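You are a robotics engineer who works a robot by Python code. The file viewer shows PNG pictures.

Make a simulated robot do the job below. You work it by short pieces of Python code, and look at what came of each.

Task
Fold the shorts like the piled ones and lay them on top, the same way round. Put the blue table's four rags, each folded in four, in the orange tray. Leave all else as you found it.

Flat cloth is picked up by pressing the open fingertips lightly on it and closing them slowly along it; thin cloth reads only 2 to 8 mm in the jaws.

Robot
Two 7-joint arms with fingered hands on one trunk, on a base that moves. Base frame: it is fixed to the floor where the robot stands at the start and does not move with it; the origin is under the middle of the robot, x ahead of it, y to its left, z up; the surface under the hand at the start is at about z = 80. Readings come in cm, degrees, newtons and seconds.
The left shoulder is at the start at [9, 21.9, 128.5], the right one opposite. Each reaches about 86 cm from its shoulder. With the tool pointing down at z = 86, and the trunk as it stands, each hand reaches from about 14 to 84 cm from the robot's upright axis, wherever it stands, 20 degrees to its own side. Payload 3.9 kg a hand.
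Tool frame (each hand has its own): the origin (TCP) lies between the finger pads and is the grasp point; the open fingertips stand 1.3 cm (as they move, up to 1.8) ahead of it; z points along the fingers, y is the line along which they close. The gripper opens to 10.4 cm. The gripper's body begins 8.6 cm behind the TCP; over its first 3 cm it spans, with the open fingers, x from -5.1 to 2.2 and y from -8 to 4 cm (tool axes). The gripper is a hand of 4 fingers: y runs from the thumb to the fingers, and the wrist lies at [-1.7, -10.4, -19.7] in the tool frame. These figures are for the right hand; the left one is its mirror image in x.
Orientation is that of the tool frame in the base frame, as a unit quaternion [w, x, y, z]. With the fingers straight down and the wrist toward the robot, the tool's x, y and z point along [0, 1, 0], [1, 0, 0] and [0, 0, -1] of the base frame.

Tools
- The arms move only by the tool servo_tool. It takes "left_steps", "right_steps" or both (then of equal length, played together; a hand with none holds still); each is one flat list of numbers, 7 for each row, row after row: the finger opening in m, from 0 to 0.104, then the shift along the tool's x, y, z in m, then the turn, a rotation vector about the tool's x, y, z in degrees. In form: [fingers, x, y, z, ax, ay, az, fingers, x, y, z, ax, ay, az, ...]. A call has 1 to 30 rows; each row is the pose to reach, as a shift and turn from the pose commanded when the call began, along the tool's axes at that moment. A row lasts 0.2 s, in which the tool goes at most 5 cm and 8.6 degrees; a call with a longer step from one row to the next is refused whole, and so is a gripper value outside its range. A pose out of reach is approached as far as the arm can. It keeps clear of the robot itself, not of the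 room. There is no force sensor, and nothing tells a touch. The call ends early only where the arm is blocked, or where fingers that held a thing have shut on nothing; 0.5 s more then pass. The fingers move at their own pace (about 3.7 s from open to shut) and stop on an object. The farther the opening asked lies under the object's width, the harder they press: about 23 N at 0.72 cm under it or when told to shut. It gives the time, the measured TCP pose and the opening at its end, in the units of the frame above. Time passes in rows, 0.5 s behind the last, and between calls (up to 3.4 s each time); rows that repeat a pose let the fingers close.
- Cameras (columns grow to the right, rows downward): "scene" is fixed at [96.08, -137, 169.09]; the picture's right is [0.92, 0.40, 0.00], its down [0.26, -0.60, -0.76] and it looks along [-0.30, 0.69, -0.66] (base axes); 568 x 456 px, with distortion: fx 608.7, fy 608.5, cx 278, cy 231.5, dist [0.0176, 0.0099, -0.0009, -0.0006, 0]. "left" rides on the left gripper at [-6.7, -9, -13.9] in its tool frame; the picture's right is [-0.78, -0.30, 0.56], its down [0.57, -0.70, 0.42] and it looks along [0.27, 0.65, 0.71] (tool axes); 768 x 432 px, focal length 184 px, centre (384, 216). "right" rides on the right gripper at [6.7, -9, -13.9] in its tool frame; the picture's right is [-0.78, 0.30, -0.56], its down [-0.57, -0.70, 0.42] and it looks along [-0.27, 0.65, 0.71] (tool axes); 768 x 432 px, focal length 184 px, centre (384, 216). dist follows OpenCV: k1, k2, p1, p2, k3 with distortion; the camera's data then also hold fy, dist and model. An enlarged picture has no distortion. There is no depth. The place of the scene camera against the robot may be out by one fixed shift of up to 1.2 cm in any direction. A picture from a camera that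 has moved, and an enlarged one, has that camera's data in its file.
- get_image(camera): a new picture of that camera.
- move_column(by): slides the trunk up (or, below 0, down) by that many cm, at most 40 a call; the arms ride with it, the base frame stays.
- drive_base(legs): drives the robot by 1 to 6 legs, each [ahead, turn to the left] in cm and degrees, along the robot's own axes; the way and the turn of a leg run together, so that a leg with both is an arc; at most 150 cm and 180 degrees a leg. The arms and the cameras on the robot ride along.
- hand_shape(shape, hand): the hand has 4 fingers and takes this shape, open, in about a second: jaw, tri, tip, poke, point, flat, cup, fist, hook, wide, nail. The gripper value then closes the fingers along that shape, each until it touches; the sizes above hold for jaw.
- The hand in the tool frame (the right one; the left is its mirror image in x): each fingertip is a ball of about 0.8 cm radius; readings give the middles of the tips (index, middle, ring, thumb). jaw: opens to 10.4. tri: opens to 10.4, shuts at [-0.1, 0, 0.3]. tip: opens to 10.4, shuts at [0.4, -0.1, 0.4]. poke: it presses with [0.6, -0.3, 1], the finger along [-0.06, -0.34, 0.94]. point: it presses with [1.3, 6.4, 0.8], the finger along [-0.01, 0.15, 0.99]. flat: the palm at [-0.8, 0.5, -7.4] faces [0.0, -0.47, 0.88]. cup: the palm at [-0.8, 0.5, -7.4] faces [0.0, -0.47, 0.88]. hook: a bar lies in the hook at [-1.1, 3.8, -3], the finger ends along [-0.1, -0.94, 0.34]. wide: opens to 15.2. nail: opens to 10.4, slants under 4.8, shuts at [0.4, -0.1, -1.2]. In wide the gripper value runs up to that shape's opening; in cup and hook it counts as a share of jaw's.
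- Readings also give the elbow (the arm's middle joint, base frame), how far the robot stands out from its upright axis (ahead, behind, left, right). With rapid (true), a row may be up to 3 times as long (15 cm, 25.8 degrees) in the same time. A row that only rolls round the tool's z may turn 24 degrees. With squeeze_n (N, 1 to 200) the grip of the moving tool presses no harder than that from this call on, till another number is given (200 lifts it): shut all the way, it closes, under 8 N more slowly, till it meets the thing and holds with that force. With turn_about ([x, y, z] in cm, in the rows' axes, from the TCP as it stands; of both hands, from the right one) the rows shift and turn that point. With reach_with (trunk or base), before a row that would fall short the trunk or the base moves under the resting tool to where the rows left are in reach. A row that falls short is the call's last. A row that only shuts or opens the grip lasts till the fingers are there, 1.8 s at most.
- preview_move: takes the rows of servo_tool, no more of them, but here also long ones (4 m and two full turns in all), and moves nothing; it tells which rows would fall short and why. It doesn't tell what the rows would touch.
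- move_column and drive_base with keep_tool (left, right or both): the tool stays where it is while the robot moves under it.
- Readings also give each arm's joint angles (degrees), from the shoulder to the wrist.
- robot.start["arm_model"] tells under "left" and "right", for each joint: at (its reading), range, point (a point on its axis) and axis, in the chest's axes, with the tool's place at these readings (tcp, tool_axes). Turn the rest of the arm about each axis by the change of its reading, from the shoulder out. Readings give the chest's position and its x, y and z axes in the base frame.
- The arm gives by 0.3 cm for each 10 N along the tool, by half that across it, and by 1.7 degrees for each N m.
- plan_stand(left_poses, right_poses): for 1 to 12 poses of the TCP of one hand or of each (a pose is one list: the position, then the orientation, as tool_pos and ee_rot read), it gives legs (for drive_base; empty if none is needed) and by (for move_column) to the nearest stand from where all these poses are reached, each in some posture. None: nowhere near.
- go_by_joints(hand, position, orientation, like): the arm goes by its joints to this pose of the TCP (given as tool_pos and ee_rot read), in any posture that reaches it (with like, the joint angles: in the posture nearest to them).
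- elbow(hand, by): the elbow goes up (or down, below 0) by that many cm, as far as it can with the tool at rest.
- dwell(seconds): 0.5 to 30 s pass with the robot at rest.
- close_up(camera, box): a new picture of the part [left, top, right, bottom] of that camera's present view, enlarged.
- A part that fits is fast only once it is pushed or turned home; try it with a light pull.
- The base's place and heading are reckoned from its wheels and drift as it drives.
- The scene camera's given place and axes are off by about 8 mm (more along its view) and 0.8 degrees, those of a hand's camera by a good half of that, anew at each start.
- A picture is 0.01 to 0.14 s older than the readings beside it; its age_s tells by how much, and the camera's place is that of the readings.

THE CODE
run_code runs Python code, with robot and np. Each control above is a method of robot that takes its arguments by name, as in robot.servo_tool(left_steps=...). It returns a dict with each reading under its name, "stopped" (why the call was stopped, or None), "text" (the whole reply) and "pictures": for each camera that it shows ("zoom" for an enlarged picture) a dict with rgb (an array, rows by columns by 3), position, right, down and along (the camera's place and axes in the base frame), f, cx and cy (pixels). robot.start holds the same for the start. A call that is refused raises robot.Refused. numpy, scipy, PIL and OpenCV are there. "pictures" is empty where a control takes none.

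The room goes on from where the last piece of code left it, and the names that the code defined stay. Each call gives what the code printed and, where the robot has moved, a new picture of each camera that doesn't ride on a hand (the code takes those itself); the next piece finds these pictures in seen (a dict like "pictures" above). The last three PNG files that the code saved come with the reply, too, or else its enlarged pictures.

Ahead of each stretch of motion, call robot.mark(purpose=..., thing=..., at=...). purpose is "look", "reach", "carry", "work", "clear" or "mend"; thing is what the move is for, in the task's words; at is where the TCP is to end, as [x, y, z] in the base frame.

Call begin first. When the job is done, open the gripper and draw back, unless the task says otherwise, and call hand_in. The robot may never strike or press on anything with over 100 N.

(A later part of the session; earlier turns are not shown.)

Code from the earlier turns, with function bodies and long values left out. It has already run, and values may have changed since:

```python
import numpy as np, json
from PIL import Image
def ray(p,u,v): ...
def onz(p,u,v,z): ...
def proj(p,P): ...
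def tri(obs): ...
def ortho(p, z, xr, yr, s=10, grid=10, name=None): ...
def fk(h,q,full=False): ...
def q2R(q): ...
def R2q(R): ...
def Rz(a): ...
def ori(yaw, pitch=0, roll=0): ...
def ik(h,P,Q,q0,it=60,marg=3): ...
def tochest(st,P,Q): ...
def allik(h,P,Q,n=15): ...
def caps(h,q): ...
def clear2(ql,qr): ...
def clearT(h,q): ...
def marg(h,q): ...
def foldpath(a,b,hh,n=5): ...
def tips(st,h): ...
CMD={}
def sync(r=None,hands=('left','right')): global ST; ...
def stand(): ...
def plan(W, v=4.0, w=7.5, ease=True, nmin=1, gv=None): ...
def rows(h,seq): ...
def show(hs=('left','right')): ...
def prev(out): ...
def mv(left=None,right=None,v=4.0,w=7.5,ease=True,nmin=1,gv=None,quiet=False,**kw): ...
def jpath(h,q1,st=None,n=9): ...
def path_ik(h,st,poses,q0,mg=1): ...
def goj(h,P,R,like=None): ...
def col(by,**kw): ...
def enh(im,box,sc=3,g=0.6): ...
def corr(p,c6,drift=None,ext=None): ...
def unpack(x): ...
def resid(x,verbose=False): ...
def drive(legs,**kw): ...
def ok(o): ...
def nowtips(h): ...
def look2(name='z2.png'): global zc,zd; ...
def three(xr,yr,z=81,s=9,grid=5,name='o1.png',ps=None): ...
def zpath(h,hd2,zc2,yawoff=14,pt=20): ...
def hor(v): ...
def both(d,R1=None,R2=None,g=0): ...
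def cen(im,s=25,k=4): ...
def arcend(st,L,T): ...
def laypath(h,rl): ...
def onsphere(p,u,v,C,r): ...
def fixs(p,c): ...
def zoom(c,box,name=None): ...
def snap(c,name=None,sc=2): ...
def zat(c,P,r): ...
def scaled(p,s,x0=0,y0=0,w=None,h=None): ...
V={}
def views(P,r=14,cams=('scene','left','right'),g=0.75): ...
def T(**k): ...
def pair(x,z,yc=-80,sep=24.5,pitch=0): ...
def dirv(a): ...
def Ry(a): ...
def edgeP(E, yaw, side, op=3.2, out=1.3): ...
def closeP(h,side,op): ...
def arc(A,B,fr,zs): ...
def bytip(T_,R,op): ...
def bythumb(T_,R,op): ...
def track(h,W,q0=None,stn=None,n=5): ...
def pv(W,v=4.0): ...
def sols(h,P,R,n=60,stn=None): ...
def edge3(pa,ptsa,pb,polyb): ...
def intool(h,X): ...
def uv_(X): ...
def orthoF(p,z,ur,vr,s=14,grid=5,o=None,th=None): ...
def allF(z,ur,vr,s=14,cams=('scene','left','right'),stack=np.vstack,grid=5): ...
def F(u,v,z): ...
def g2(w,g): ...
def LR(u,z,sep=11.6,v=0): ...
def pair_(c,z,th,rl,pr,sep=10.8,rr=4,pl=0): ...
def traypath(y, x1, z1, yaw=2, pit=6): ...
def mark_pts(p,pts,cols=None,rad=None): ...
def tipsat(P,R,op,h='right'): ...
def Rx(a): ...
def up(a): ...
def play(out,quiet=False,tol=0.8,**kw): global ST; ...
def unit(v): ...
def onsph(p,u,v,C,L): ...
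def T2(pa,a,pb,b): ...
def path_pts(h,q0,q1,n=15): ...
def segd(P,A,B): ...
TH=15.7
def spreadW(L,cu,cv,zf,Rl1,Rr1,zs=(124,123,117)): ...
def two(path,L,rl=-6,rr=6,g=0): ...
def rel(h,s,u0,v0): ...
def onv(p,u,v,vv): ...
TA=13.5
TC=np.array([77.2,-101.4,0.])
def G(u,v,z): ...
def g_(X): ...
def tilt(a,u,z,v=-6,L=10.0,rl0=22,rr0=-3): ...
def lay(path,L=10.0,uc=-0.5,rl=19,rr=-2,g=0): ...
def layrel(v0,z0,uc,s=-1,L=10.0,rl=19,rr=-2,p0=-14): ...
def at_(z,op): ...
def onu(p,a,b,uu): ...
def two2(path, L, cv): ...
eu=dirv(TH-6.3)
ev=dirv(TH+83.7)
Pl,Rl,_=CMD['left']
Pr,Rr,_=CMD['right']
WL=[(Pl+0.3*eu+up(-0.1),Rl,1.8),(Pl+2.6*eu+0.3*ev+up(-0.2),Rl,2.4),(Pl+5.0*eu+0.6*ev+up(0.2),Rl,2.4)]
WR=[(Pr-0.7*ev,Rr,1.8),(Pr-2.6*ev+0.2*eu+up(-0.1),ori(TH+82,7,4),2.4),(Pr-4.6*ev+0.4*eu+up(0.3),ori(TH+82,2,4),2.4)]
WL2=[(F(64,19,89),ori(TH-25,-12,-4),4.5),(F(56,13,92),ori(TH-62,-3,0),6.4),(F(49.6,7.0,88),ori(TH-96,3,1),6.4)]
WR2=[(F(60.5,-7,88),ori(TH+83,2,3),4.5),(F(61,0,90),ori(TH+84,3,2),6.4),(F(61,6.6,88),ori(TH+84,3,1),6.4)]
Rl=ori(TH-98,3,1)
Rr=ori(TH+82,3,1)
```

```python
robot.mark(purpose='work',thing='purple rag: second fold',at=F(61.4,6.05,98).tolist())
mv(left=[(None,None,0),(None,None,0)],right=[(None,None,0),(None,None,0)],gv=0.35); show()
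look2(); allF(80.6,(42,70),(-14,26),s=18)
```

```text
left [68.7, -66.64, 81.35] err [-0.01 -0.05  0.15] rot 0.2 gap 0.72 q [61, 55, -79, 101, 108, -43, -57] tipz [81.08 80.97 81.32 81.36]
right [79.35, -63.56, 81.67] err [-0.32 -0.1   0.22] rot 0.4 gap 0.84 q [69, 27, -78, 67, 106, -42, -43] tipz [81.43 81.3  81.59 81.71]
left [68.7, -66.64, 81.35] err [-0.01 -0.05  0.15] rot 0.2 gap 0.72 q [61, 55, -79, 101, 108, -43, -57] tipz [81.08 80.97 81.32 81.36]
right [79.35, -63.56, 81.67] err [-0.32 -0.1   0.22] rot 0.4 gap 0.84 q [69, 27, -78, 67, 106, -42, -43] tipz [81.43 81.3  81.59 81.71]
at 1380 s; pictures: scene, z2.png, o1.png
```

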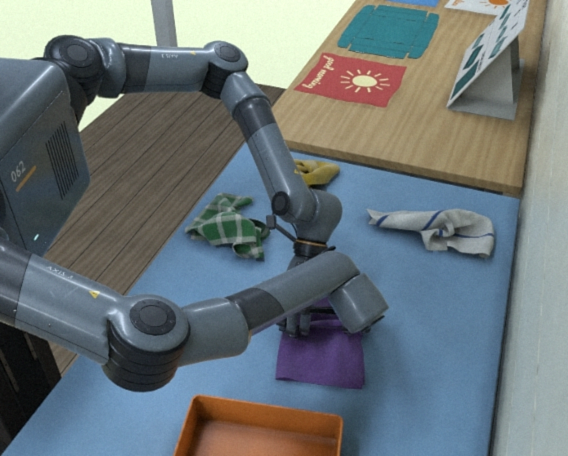

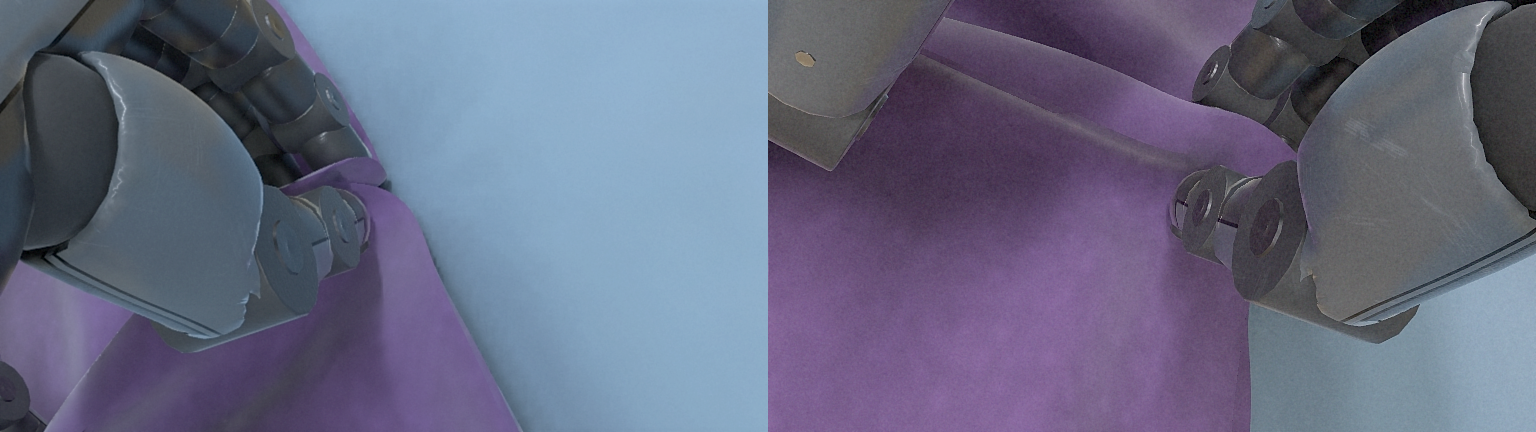

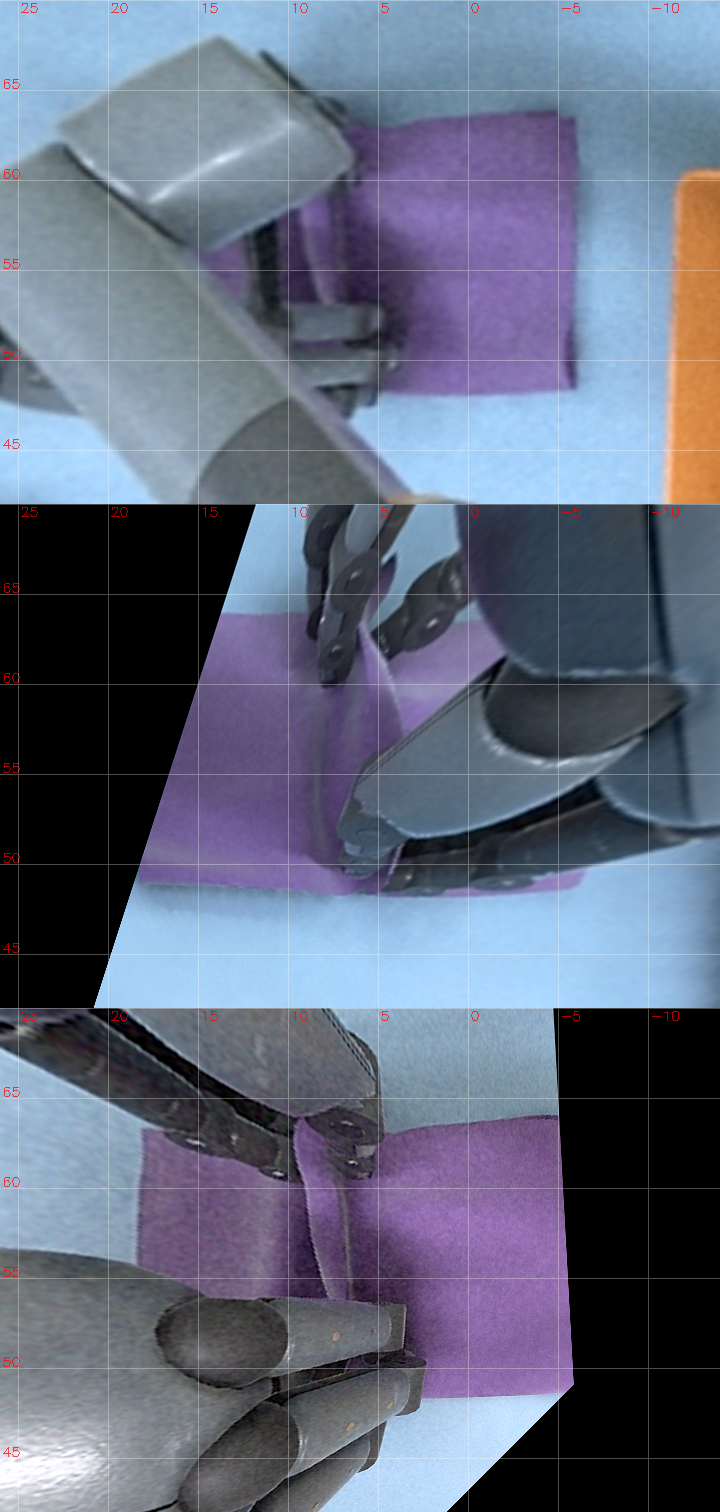

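```python
L=np.linalg.norm(CMD['left'][0]-CMD['right'][0]); print(L, g_(CMD['left'][0]), g_(CMD['right'][0]))
path=[(20,95.2,0),(15,94.6,-3),(10.5,93.6,-6),(6,91.0,-9),(2.5,88.1,-11),(-1,85.2,-12),(-3.5,83.5,-14)]
WL=[(F(49.6,5.8,88),ori(TH-96,1,3),0),(F(47.5,3.5,97.5),ori(TH-93,0,6),0)]
WR=[(F(60.8,5.7,88.1),ori(TH+84,1,1),0),(F(58.7,3.2,97.5),ori(TH+87,0,0),0)]
a,b=lay(path,L=11.2,uc=0,rl=14,rr=-2)
track('left',WL+a); track('right',WR+b)
mv(left=WL,right=WR,v=2.5); show()
views(F(53,3.5,90),r=13,g=0.65)
```

```text
11.40285052081277 [-0.1 35.8 81.2] [11.3 36.3 81.4]
left [ 68. -67.  88.] [ 55  59 -65 112  97 -52 -44] 0.0
left [ 67. -70.  98.] [ 57  63 -57 124  92 -57 -27] 0.0
left [ 67. -83.  95.] [ 59  42 -68 124  58 -57  -3] 0.0
left [ 68. -88.  95.] [ 64  31 -71 116  56 -60   1] 0.0
left [ 69. -92.  94.] [ 70  22 -75 107  56 -61   4] 0.0
left [ 70. -97.  91.] [ 74  12 -80  96  57 -59   5] 0.0
left [  71. -100.   88.] [ 77   3 -83  84  58 -56   4] 0.0
left [  72. -104.   85.] [ 78  -7 -86  71  61 -53   2] 0.0
left [  73. -106.   84.] [ 80 -16 -88  57  66 -51  -2] 0.0
right [ 79. -64.  88.] [ 65  29 -64  75  93 -55 -35] 0.0
right [ 78. -67.  98.] [ 66  38 -56  89  93 -66 -30] 0.0
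right [ 78. -81.  95.] [ 52  58 -48 106  97 -65 -40] 0.0
right [ 79. -86.  95.] [ 44  62 -41 105 103 -67 -48] 0.0
right [ 80. -90.  94.] [ 36  63 -33 102 106 -70 -57] 0.0
right [ 81. -94.  91.] [ 29  61 -25  96 108 -74 -66] 0.0
right [ 82. -98.  88.] [ 25  59 -21  89 108 -78 -74] 0.0
right [  83. -101.   85.] [ 24  56 -19  81 108 -81 -81] 0.0
right [  83. -103.   84.] [ 25  54 -18  74 109 -84 -88] 0.0
left [66.97, -69.69, 97.48] err [-0.01 -0.01 -0.02] rot 0.4 gap 0.24 q [75, 68, -76, 125, 100, -44, -28] tipz [96.97 97.2  97.68 97.43]
right [77.56, -67.14, 97.41] err [-0.28 -0.2  -0.09] rot 0.4 gap 0.6 q [80, 44, -75, 90, 108, -53, -33] tipz [97.04 97.   97.34 97.33]
left [66.97, -69.69, 97.48] err [-0.01 -0.01 -0.02] rot 0.4 gap 0.24 q [75, 68, -76, 125, 100, -44, -28] tipz [96.97 97.2  97.68 97.43]
right [77.56, -67.14, 97.41] err [-0.28 -0.2  -0.09] rot 0.4 gap 0.6 q [80, 44, -75, 90, 108, -53, -33] tipz [97.04 97.   97.34 97.33]
at 1384 s; pictures: scene, vs.png, vl.png, vr.png
```

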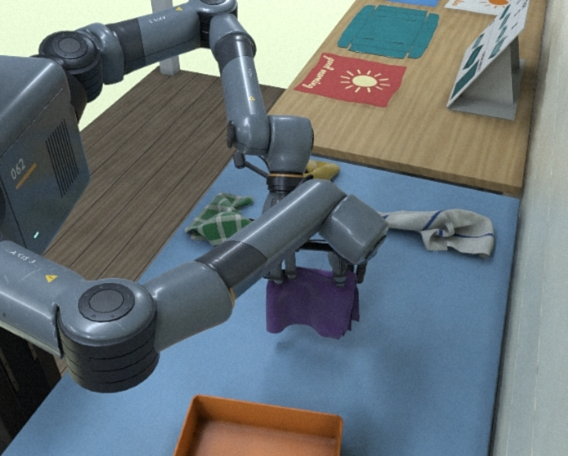

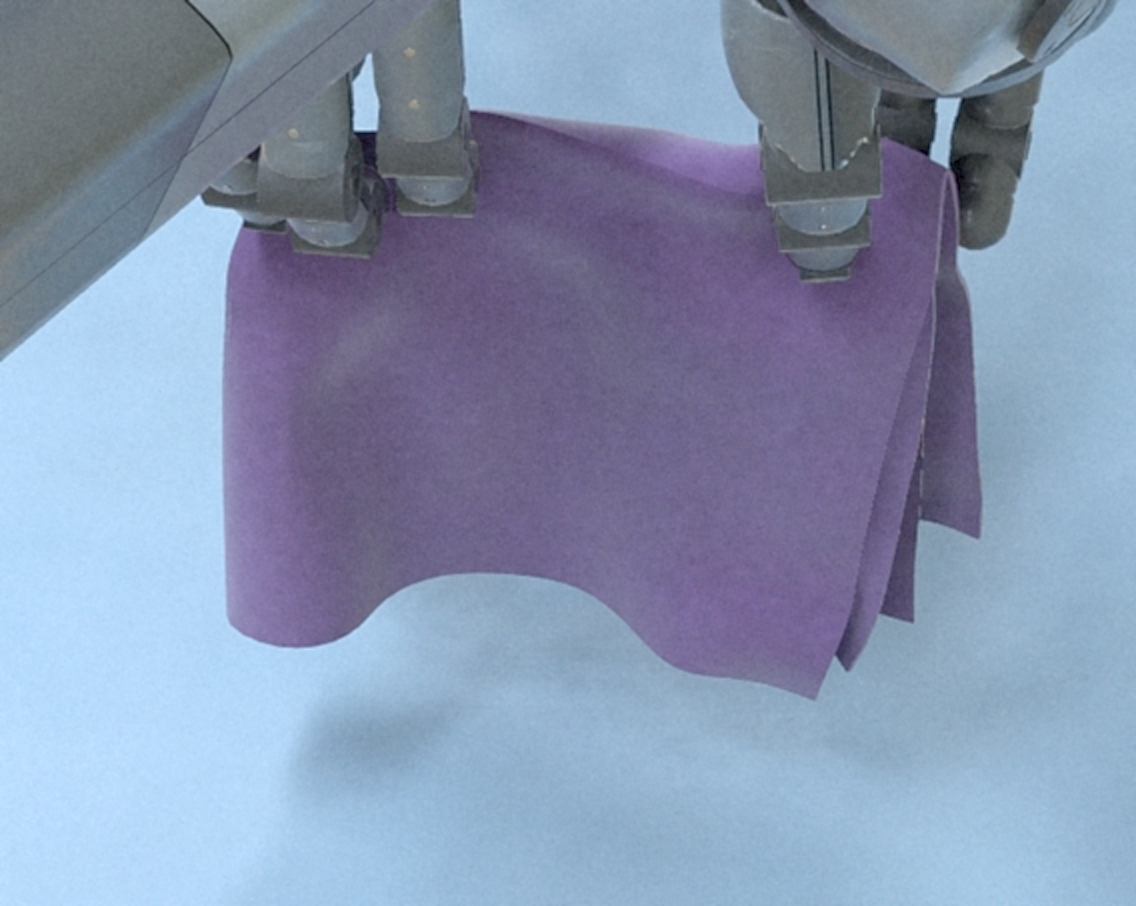

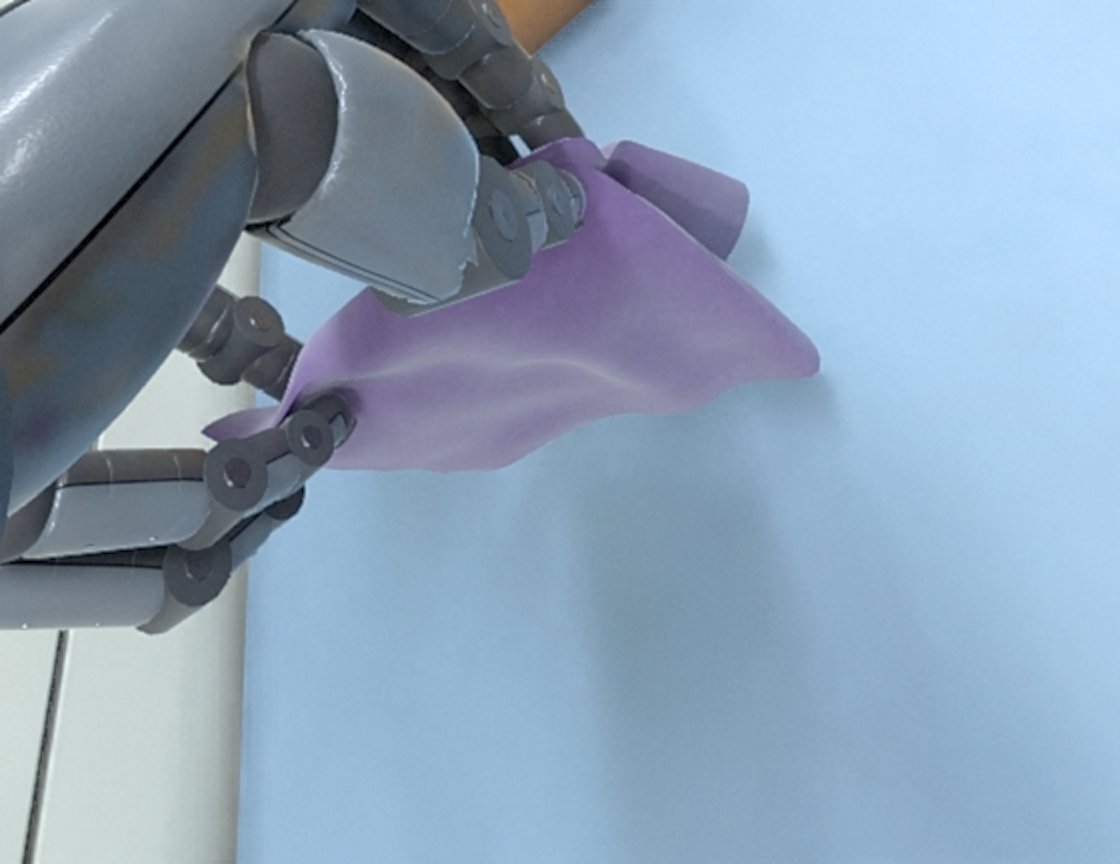

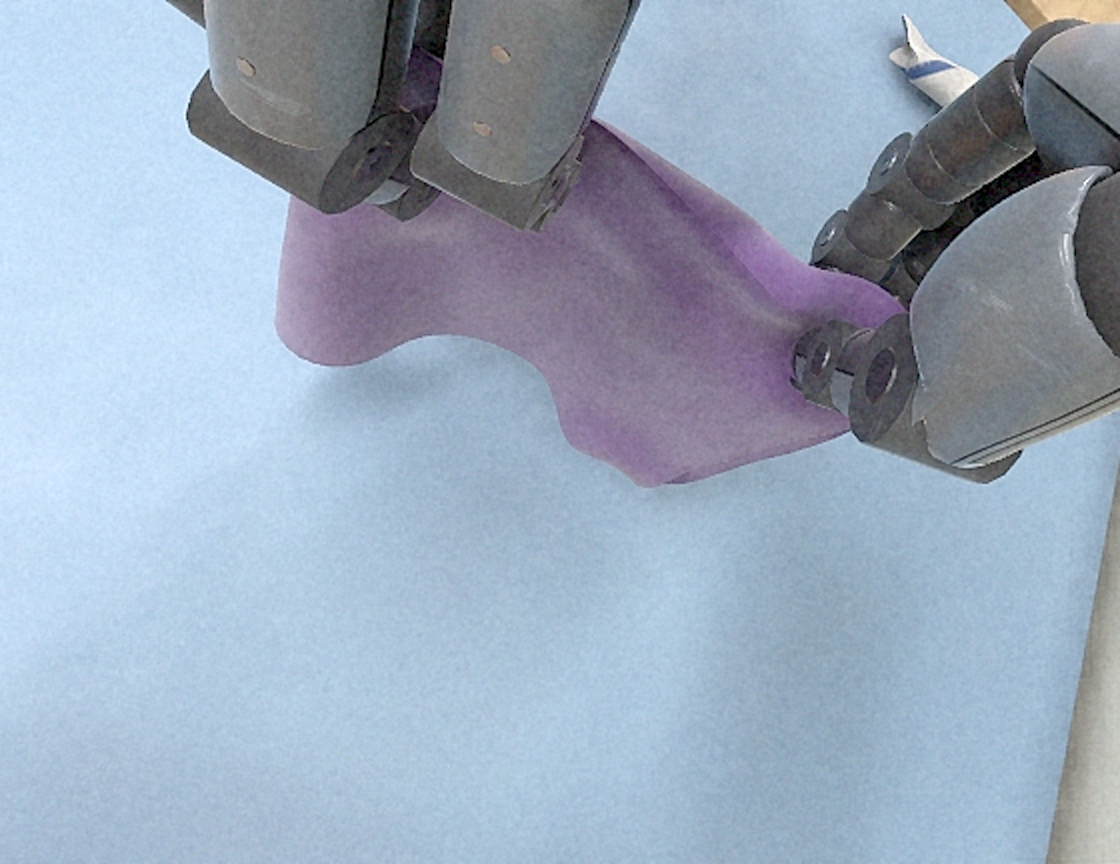

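```python
path=[(21,95.0,0),(15,94.4,-3),(10.5,93.4,-6),(6,90.8,-9),(2.5,87.9,-11),(-1,85.1,-12),(-3.5,83.5,-14)]
a,b=lay(path,L=11.5,uc=-1.2,rl=8,rr=-5)
track('left',a[-2:],q0=[77,3,-83,84,58,-56,4]); pv({'left':a,'right':b});
```

```text
left [  71. -104.   85.] [ 77  -7 -84  69  66 -54   0] 0.0
left [  71. -106.   84.] [ 80 -17 -87  55  72 -52  -4] 0.0
left hand would fall short: row 13 (row 13: the arm would meet the robot's body; short by 0.8 cm and 1.0 degrees; the last pose is in reach with the trunk moved by -5.0 cm; with reach_with the robot looks for a place from which the rows are in reach)
left fingertips at the last pose, as now bent (base frame): [[70.7, -107.5, 82.7], [72.6, -107.2, 83.0], [74.2, -106.2, 83.7], [71.0, -106.0, 83.5]]
right fingertips at the last pose, as now bent (base frame): [[81.4, -102.8, 83.3], [83.3, -102.5, 83.4], [85.2, -102.7, 83.7], [82.5, -104.4, 83.2]]
at 1384 s; pictures: scene
```

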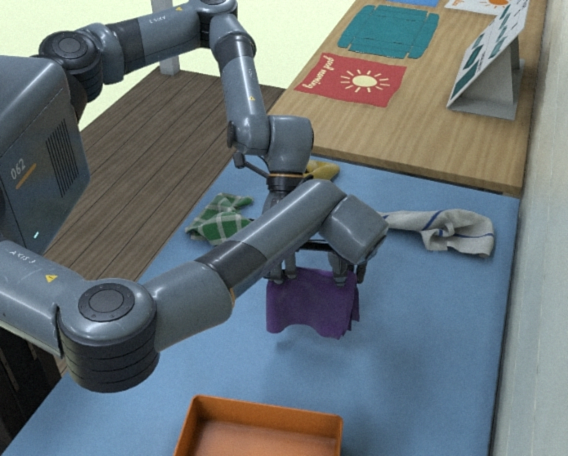

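```python
def lay2(path,L,uc,rl,rr,kl=0.4,g=0,yl=0):
    WL=[(G(uc-L/2,v,z),ori(TA-90+yl,p*kl,rl),g) for v,z,p in path]; WR=[(G(uc+L/2,v,z),ori(TA+90,-p,rr),g) for v,z,p in path]
    return WL,WR
def layrel2(v0,z0,L,uc,rl,rr,kl=0.4,p0=-14,yl=0):
    WL=[];WR=[]
    for dv,dz,p,g in [(0.2,0,p0,1.9),(2.0,-0.1,p0*0.55,2.6),(3.6,0.4,0,2.6)]:
        a,b=lay2([(v0-dv,z0+dz,p)],L,uc,rl,rr,kl,g,yl); WL+=a; WR+=b
    return WL,WR
for kl,rl,uc in [(0.3,8,-1.2),(0.0,8,-1.2),(0.3,12,-0.5),(0.6,14,-0.5)]:
    a,b=lay2(path,11.5,uc,rl,-5,kl); c,d=layrel2(-3.5,83.5,11.5,uc,rl,-5,kl)
    print(kl,rl,uc); r=pv({'left':a+c,'right':b+d})
```

```text
0.3 8 -1.2
every row is in reach
left fingertips at the last pose, as now bent (base frame): [[71.6, -111.2, 83.4], [73.4, -110.8, 83.6], [75.1, -109.7, 84.2], [71.9, -109.5, 83.8]]
right fingertips at the last pose, as now bent (base frame): [[82.3, -106.4, 83.3], [84.1, -106.1, 83.5], [86.1, -106.1, 84.0], [83.3, -107.9, 83.7]]
0.0 8 -1.2
every row is in reach
left fingertips at the last pose, as now bent (base frame): [[71.6, -111.2, 83.4], [73.4, -110.8, 83.6], [75.1, -109.7, 84.2], [71.9, -109.5, 83.8]]
right fingertips at the last pose, as now bent (base frame): [[82.3, -106.4, 83.3], [84.1, -106.1, 83.5], [86.1, -106.1, 84.0], [83.3, -107.9, 83.7]]
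0.3 12 -0.5
every row is in reach
left fingertips at the last pose, as now bent (base frame): [[72.3, -111.0, 83.3], [74.1, -110.6, 83.7], [75.7, -109.5, 84.4], [72.6, -109.3, 83.8]]
right fingertips at the last pose, as now bent (base frame): [[83.0, -106.3, 83.3], [84.8, -105.9, 83.5], [86.8, -105.9, 84.0], [84.0, -107.7, 83.7]]
0.6 14 -0.5
every row is in reach
left fingertips at the last pose, as now bent (base frame): [[72.3, -111.0, 83.3], [74.1, -110.6, 83.7], [75.7, -109.5, 84.5], [72.6, -109.3, 83.7]]
right fingertips at the last pose, as now bent (base frame): [[83.0, -106.3, 83.3], [84.8, -105.9, 83.5], [86.8, -105.9, 84.0], [84.0, -107.7, 83.7]]
at 1384 s; pictures: scene
```

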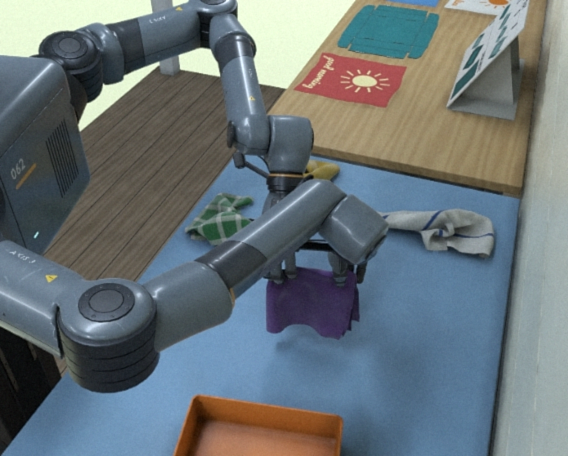

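```python
a,b=lay2(path,11.5,-1.0,8,-5,0.3)
robot.mark(purpose='carry',thing='purple rag into the orange tray',at=b[-1][0].tolist())
mv(left=a,right=b,v=2.5); show()
views(G(0,4,82),r=12,g=0.65)
```

```text
left [71.58, -106.42, 83.5] err [ 0.13 -0.04  0.  ] rot 0.2 gap 0.24 q [78, -8, -90, 66, 68, -41, 2] tipz [82.94 83.19 83.84 83.41]
right [82.44, -104.02, 83.36] err [-0.2  -0.33 -0.14] rot 0.7 gap 0.6 q [43, 74, -60, 76, 142, -65, -102] tipz [83.22 83.31 83.69 83.15]
left [71.58, -106.42, 83.5] err [ 0.13 -0.04  0.  ] rot 0.2 gap 0.24 q [78, -8, -90, 66, 68, -41, 2] tipz [82.94 83.19 83.84 83.41]
right [82.44, -104.02, 83.36] err [-0.2  -0.33 -0.14] rot 0.7 gap 0.6 q [43, 74, -60, 76, 142, -65, -102] tipz [83.22 83.31 83.69 83.15]
at 1388 s; pictures: scene, vs.png, vl.png, vr.png
```

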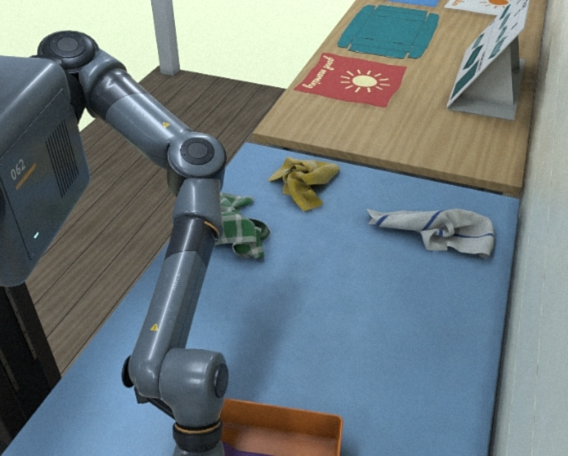

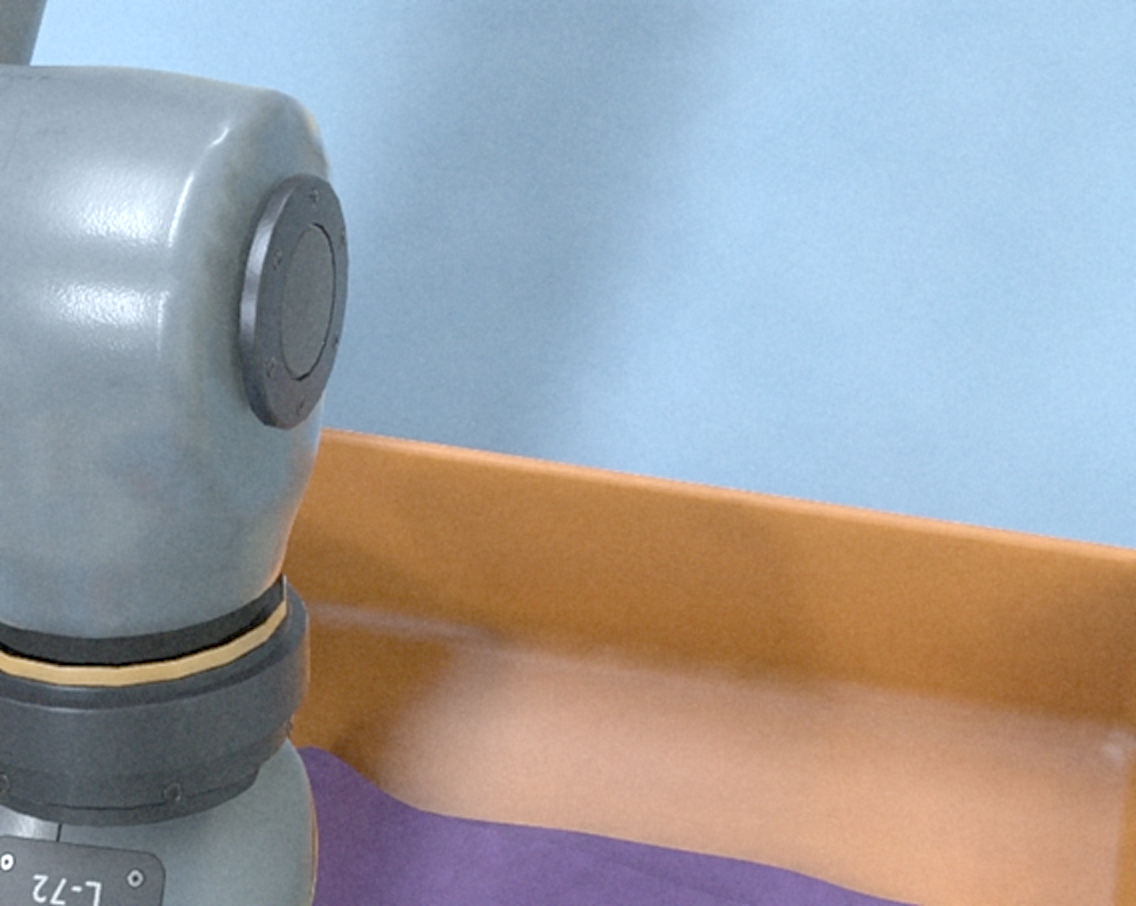

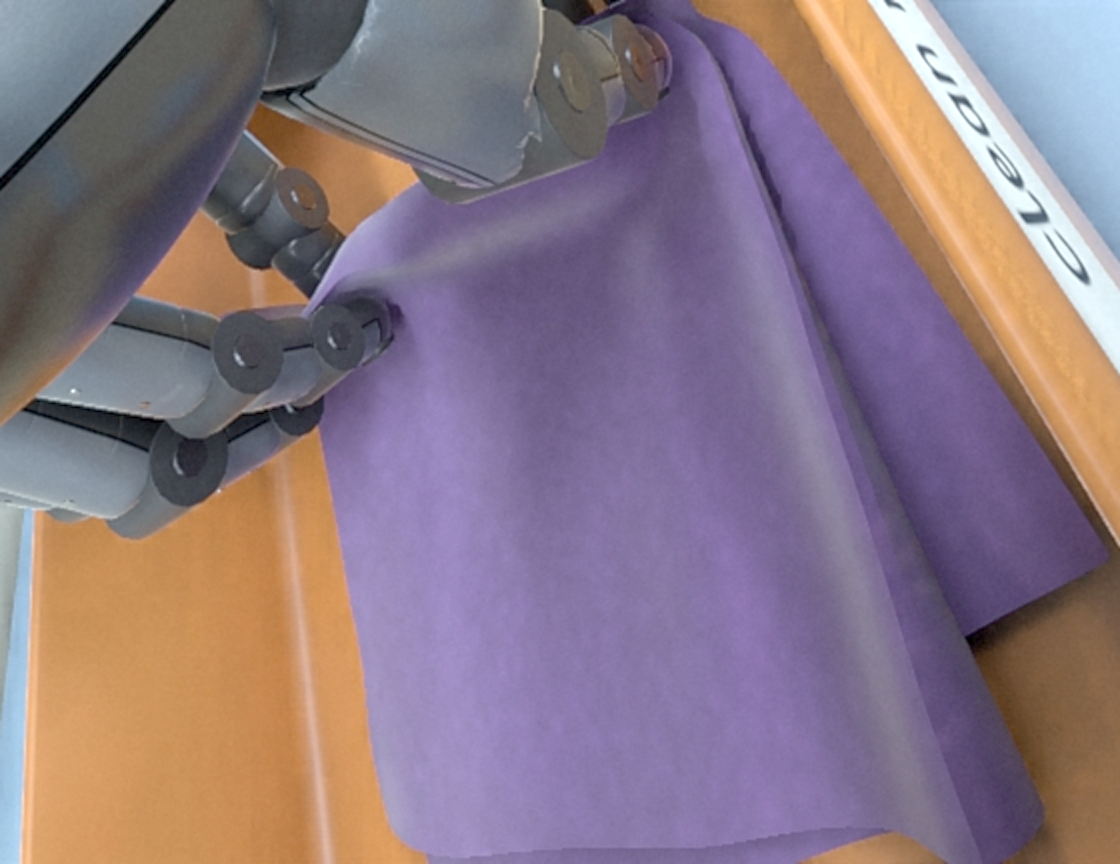

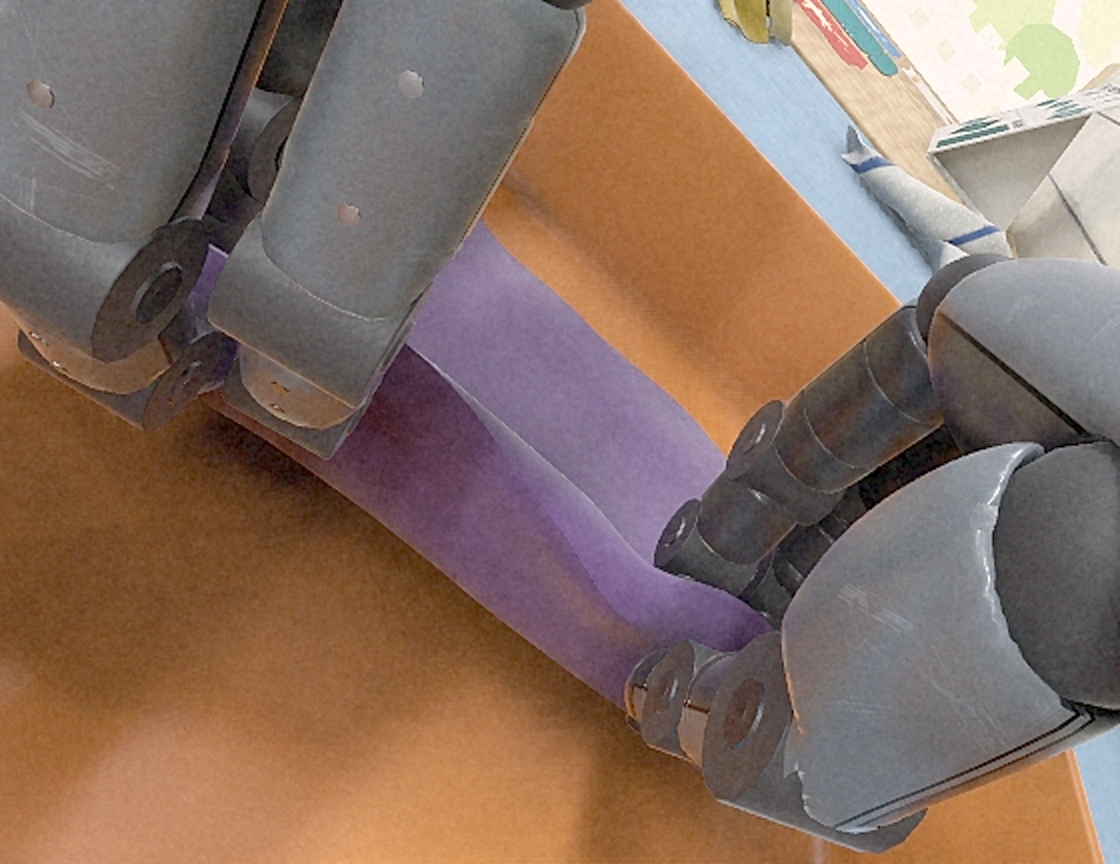

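```python
pl=snap('left'); zc=zoom('left',[250,200,520,432])
im=orthoF(zc,81.7,(-14,14),(-12,14),s=30,grid=5,o=TC,th=TA); Image.fromarray(im).save('o1.png')
a_=zc['rgb'].astype(float); Image.fromarray((255*(a_/np.percentile(a_,99.5)).clip(0,1)**0.7).astype(np.uint8)).resize((1100,int(1100*a_.shape[0]/a_.shape[1]))).save('z1.png')
```

```text
at 1388 s; pictures: o1.png, z1.png
```

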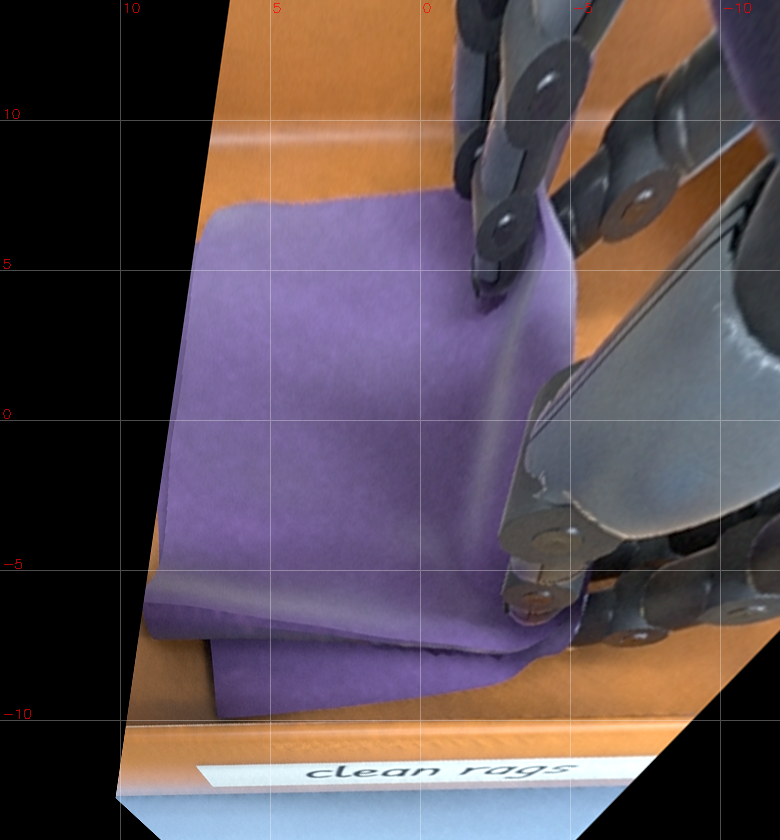

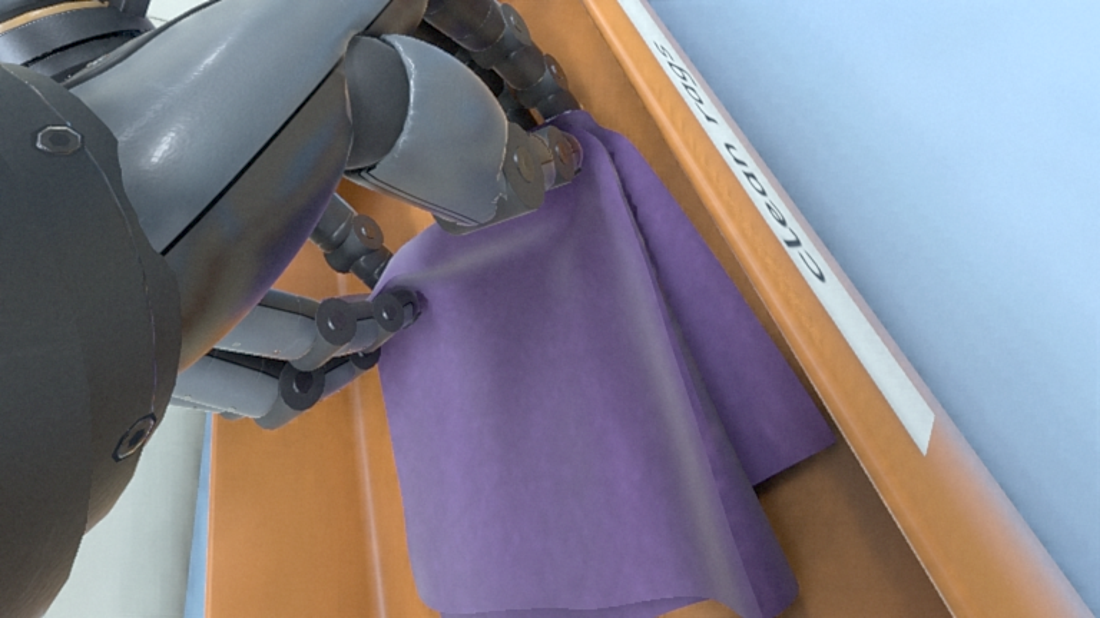

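```python
c,d=layrel2(-3.5,83.5,11.5,-1.0,8,-5,0.3)
robot.mark(purpose='clear',thing='purple rag',at=G(5,-4,99).tolist())
mv(left=c,right=d,v=1.5,quiet=True)
WL=[(G(-6.7,-6.5,90),ori(TA-90,0,8),2.6),(G(-6,2,99),ori(TA-80,0,6),3)]
WR=[(G(4.8,-7,90),ori(TA+88,0,-3),2.6),(G(6,-7,101),ori(TA+70,0,5),3)]
mv(left=WL,right=WR); show()
def trayv(z=82,name='o1.png',cams=('left','right')):
    ims=[]
    for c in cams:
        zc=zat(c,G(0,0,z),15); ims.append(orthoF(zc,z,(-13,13),(-14,14),s=25,grid=5,o=TC,th=TA))
    Image.fromarray(np.hstack(ims)).save(name)
trayv(81.8)
views(G(0,1,82),r=11,g=0.65,cams=('left','right'))
```

```text
left [70.93, -100.92, 98.98] err [ 0.03 -0.06 -0.02] rot 0.1 gap 2.88 q [95, 16, -87, 97, 71, -43, 27] tipz [98.48 98.72 99.28 98.73]
right [84.74, -107.02, 101.0] err [ 0.07 -0.21  0.  ] rot 0.6 gap 2.96 q [60, 90, -61, 90, 132, -69, -60] tipz [100.63 100.5  100.71 100.68]
left [70.93, -100.92, 98.98] err [ 0.03 -0.06 -0.02] rot 0.1 gap 2.88 q [95, 16, -87, 97, 71, -43, 27] tipz [98.48 98.72 99.28 98.73]
right [84.74, -107.02, 101.0] err [ 0.07 -0.21  0.  ] rot 0.6 gap 2.96 q [60, 90, -61, 90, 132, -69, -60] tipz [100.63 100.5  100.71 100.68]
at 1391 s; pictures: scene, o1.png, vl.png, vr.png
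```

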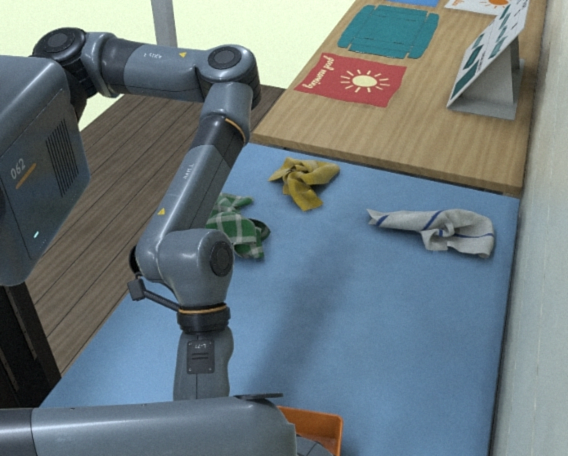

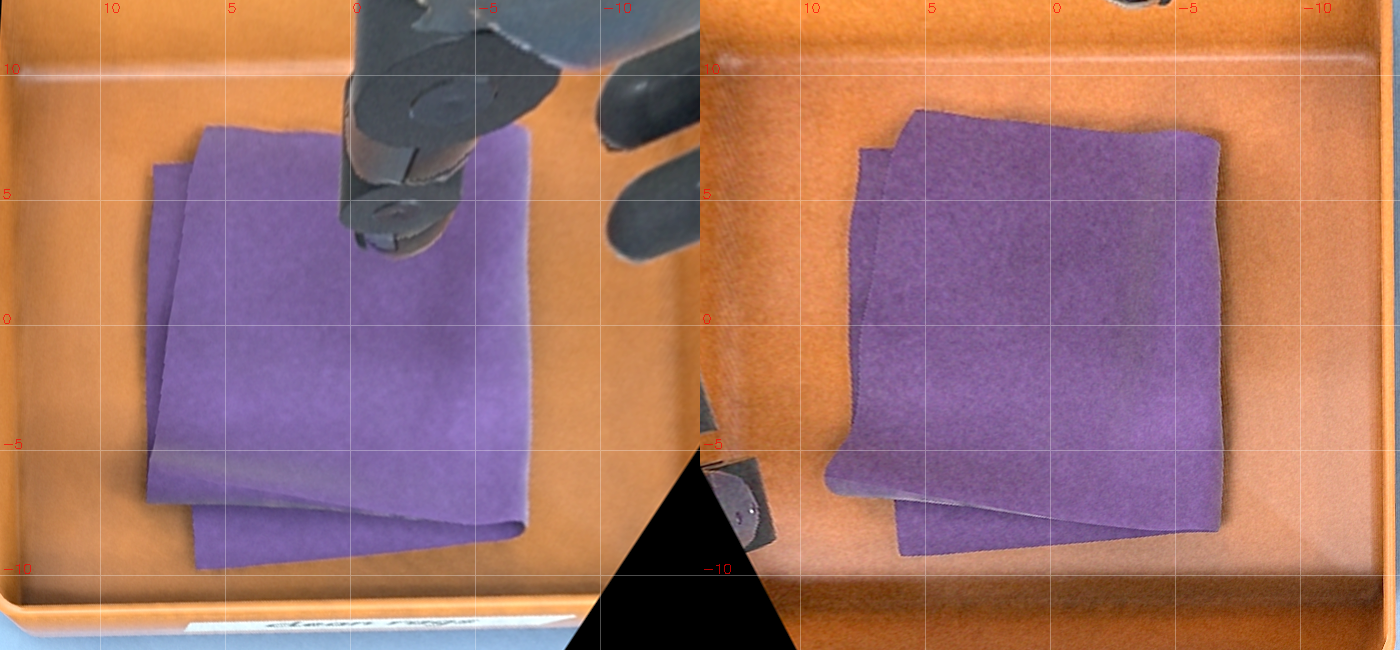

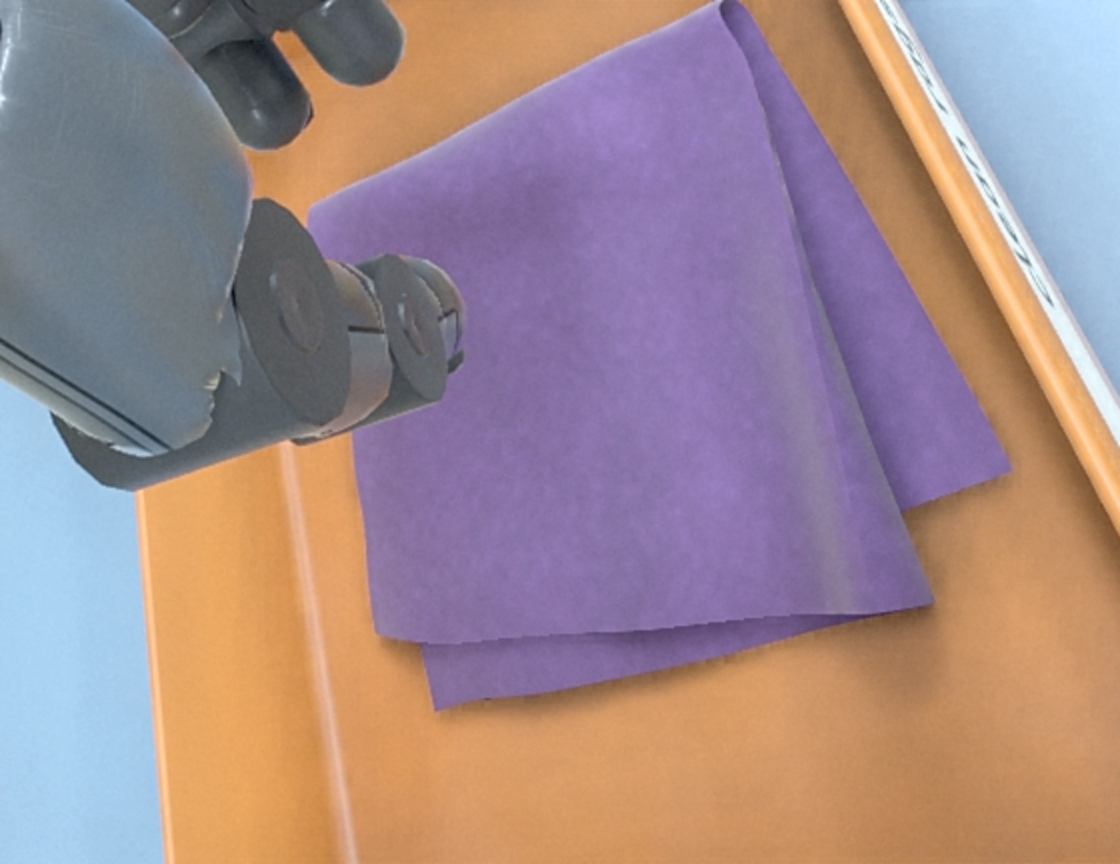

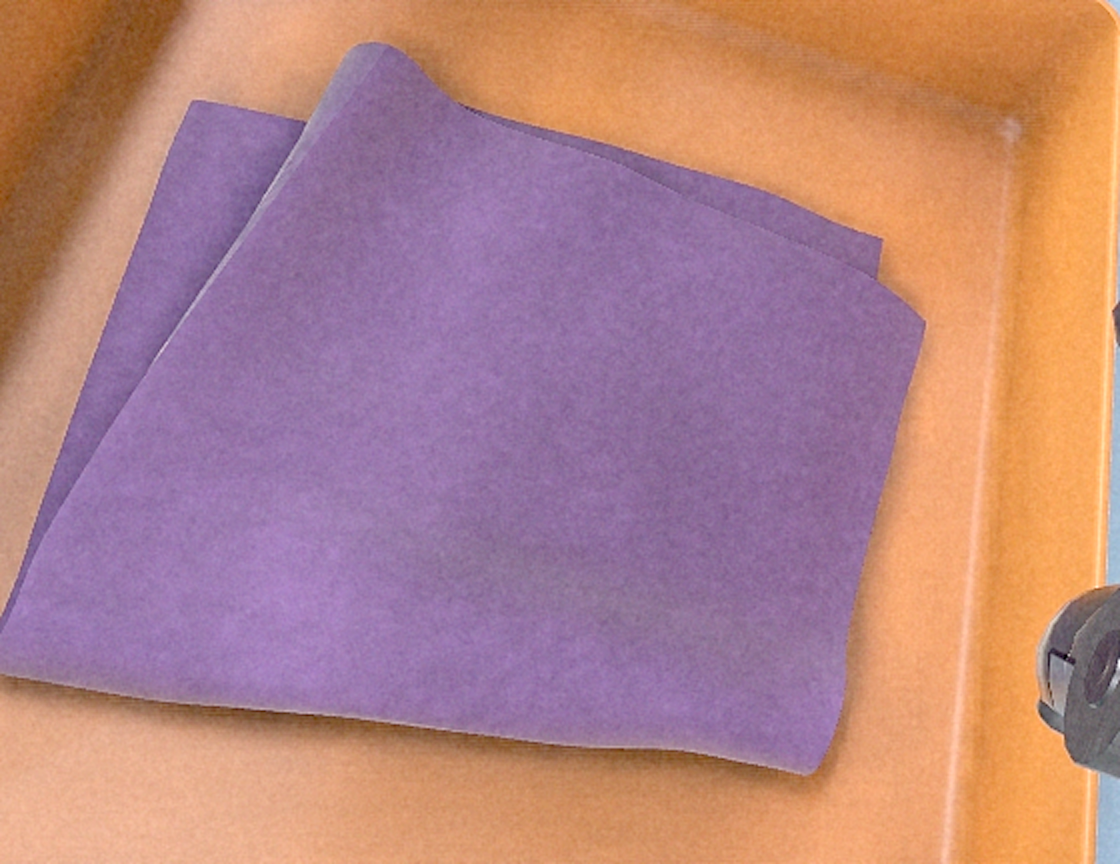

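```python
views(F(47,51,81.5),r=13,g=0.8,cams=('scene',)); Image.open('vs.png').save('a1.png'); SY=V['s']
views(F(68,42,81.5),r=10,g=0.9,cams=('scene',)); Image.open('vs.png').save('a2.png'); SW=V['s']
views(F(84,39,81.5),r=12,g=0.9,cams=('scene',)); SW2=V['s']
```

```text
at 1391 s; pictures: a1.png, a2.png, vs.png
```

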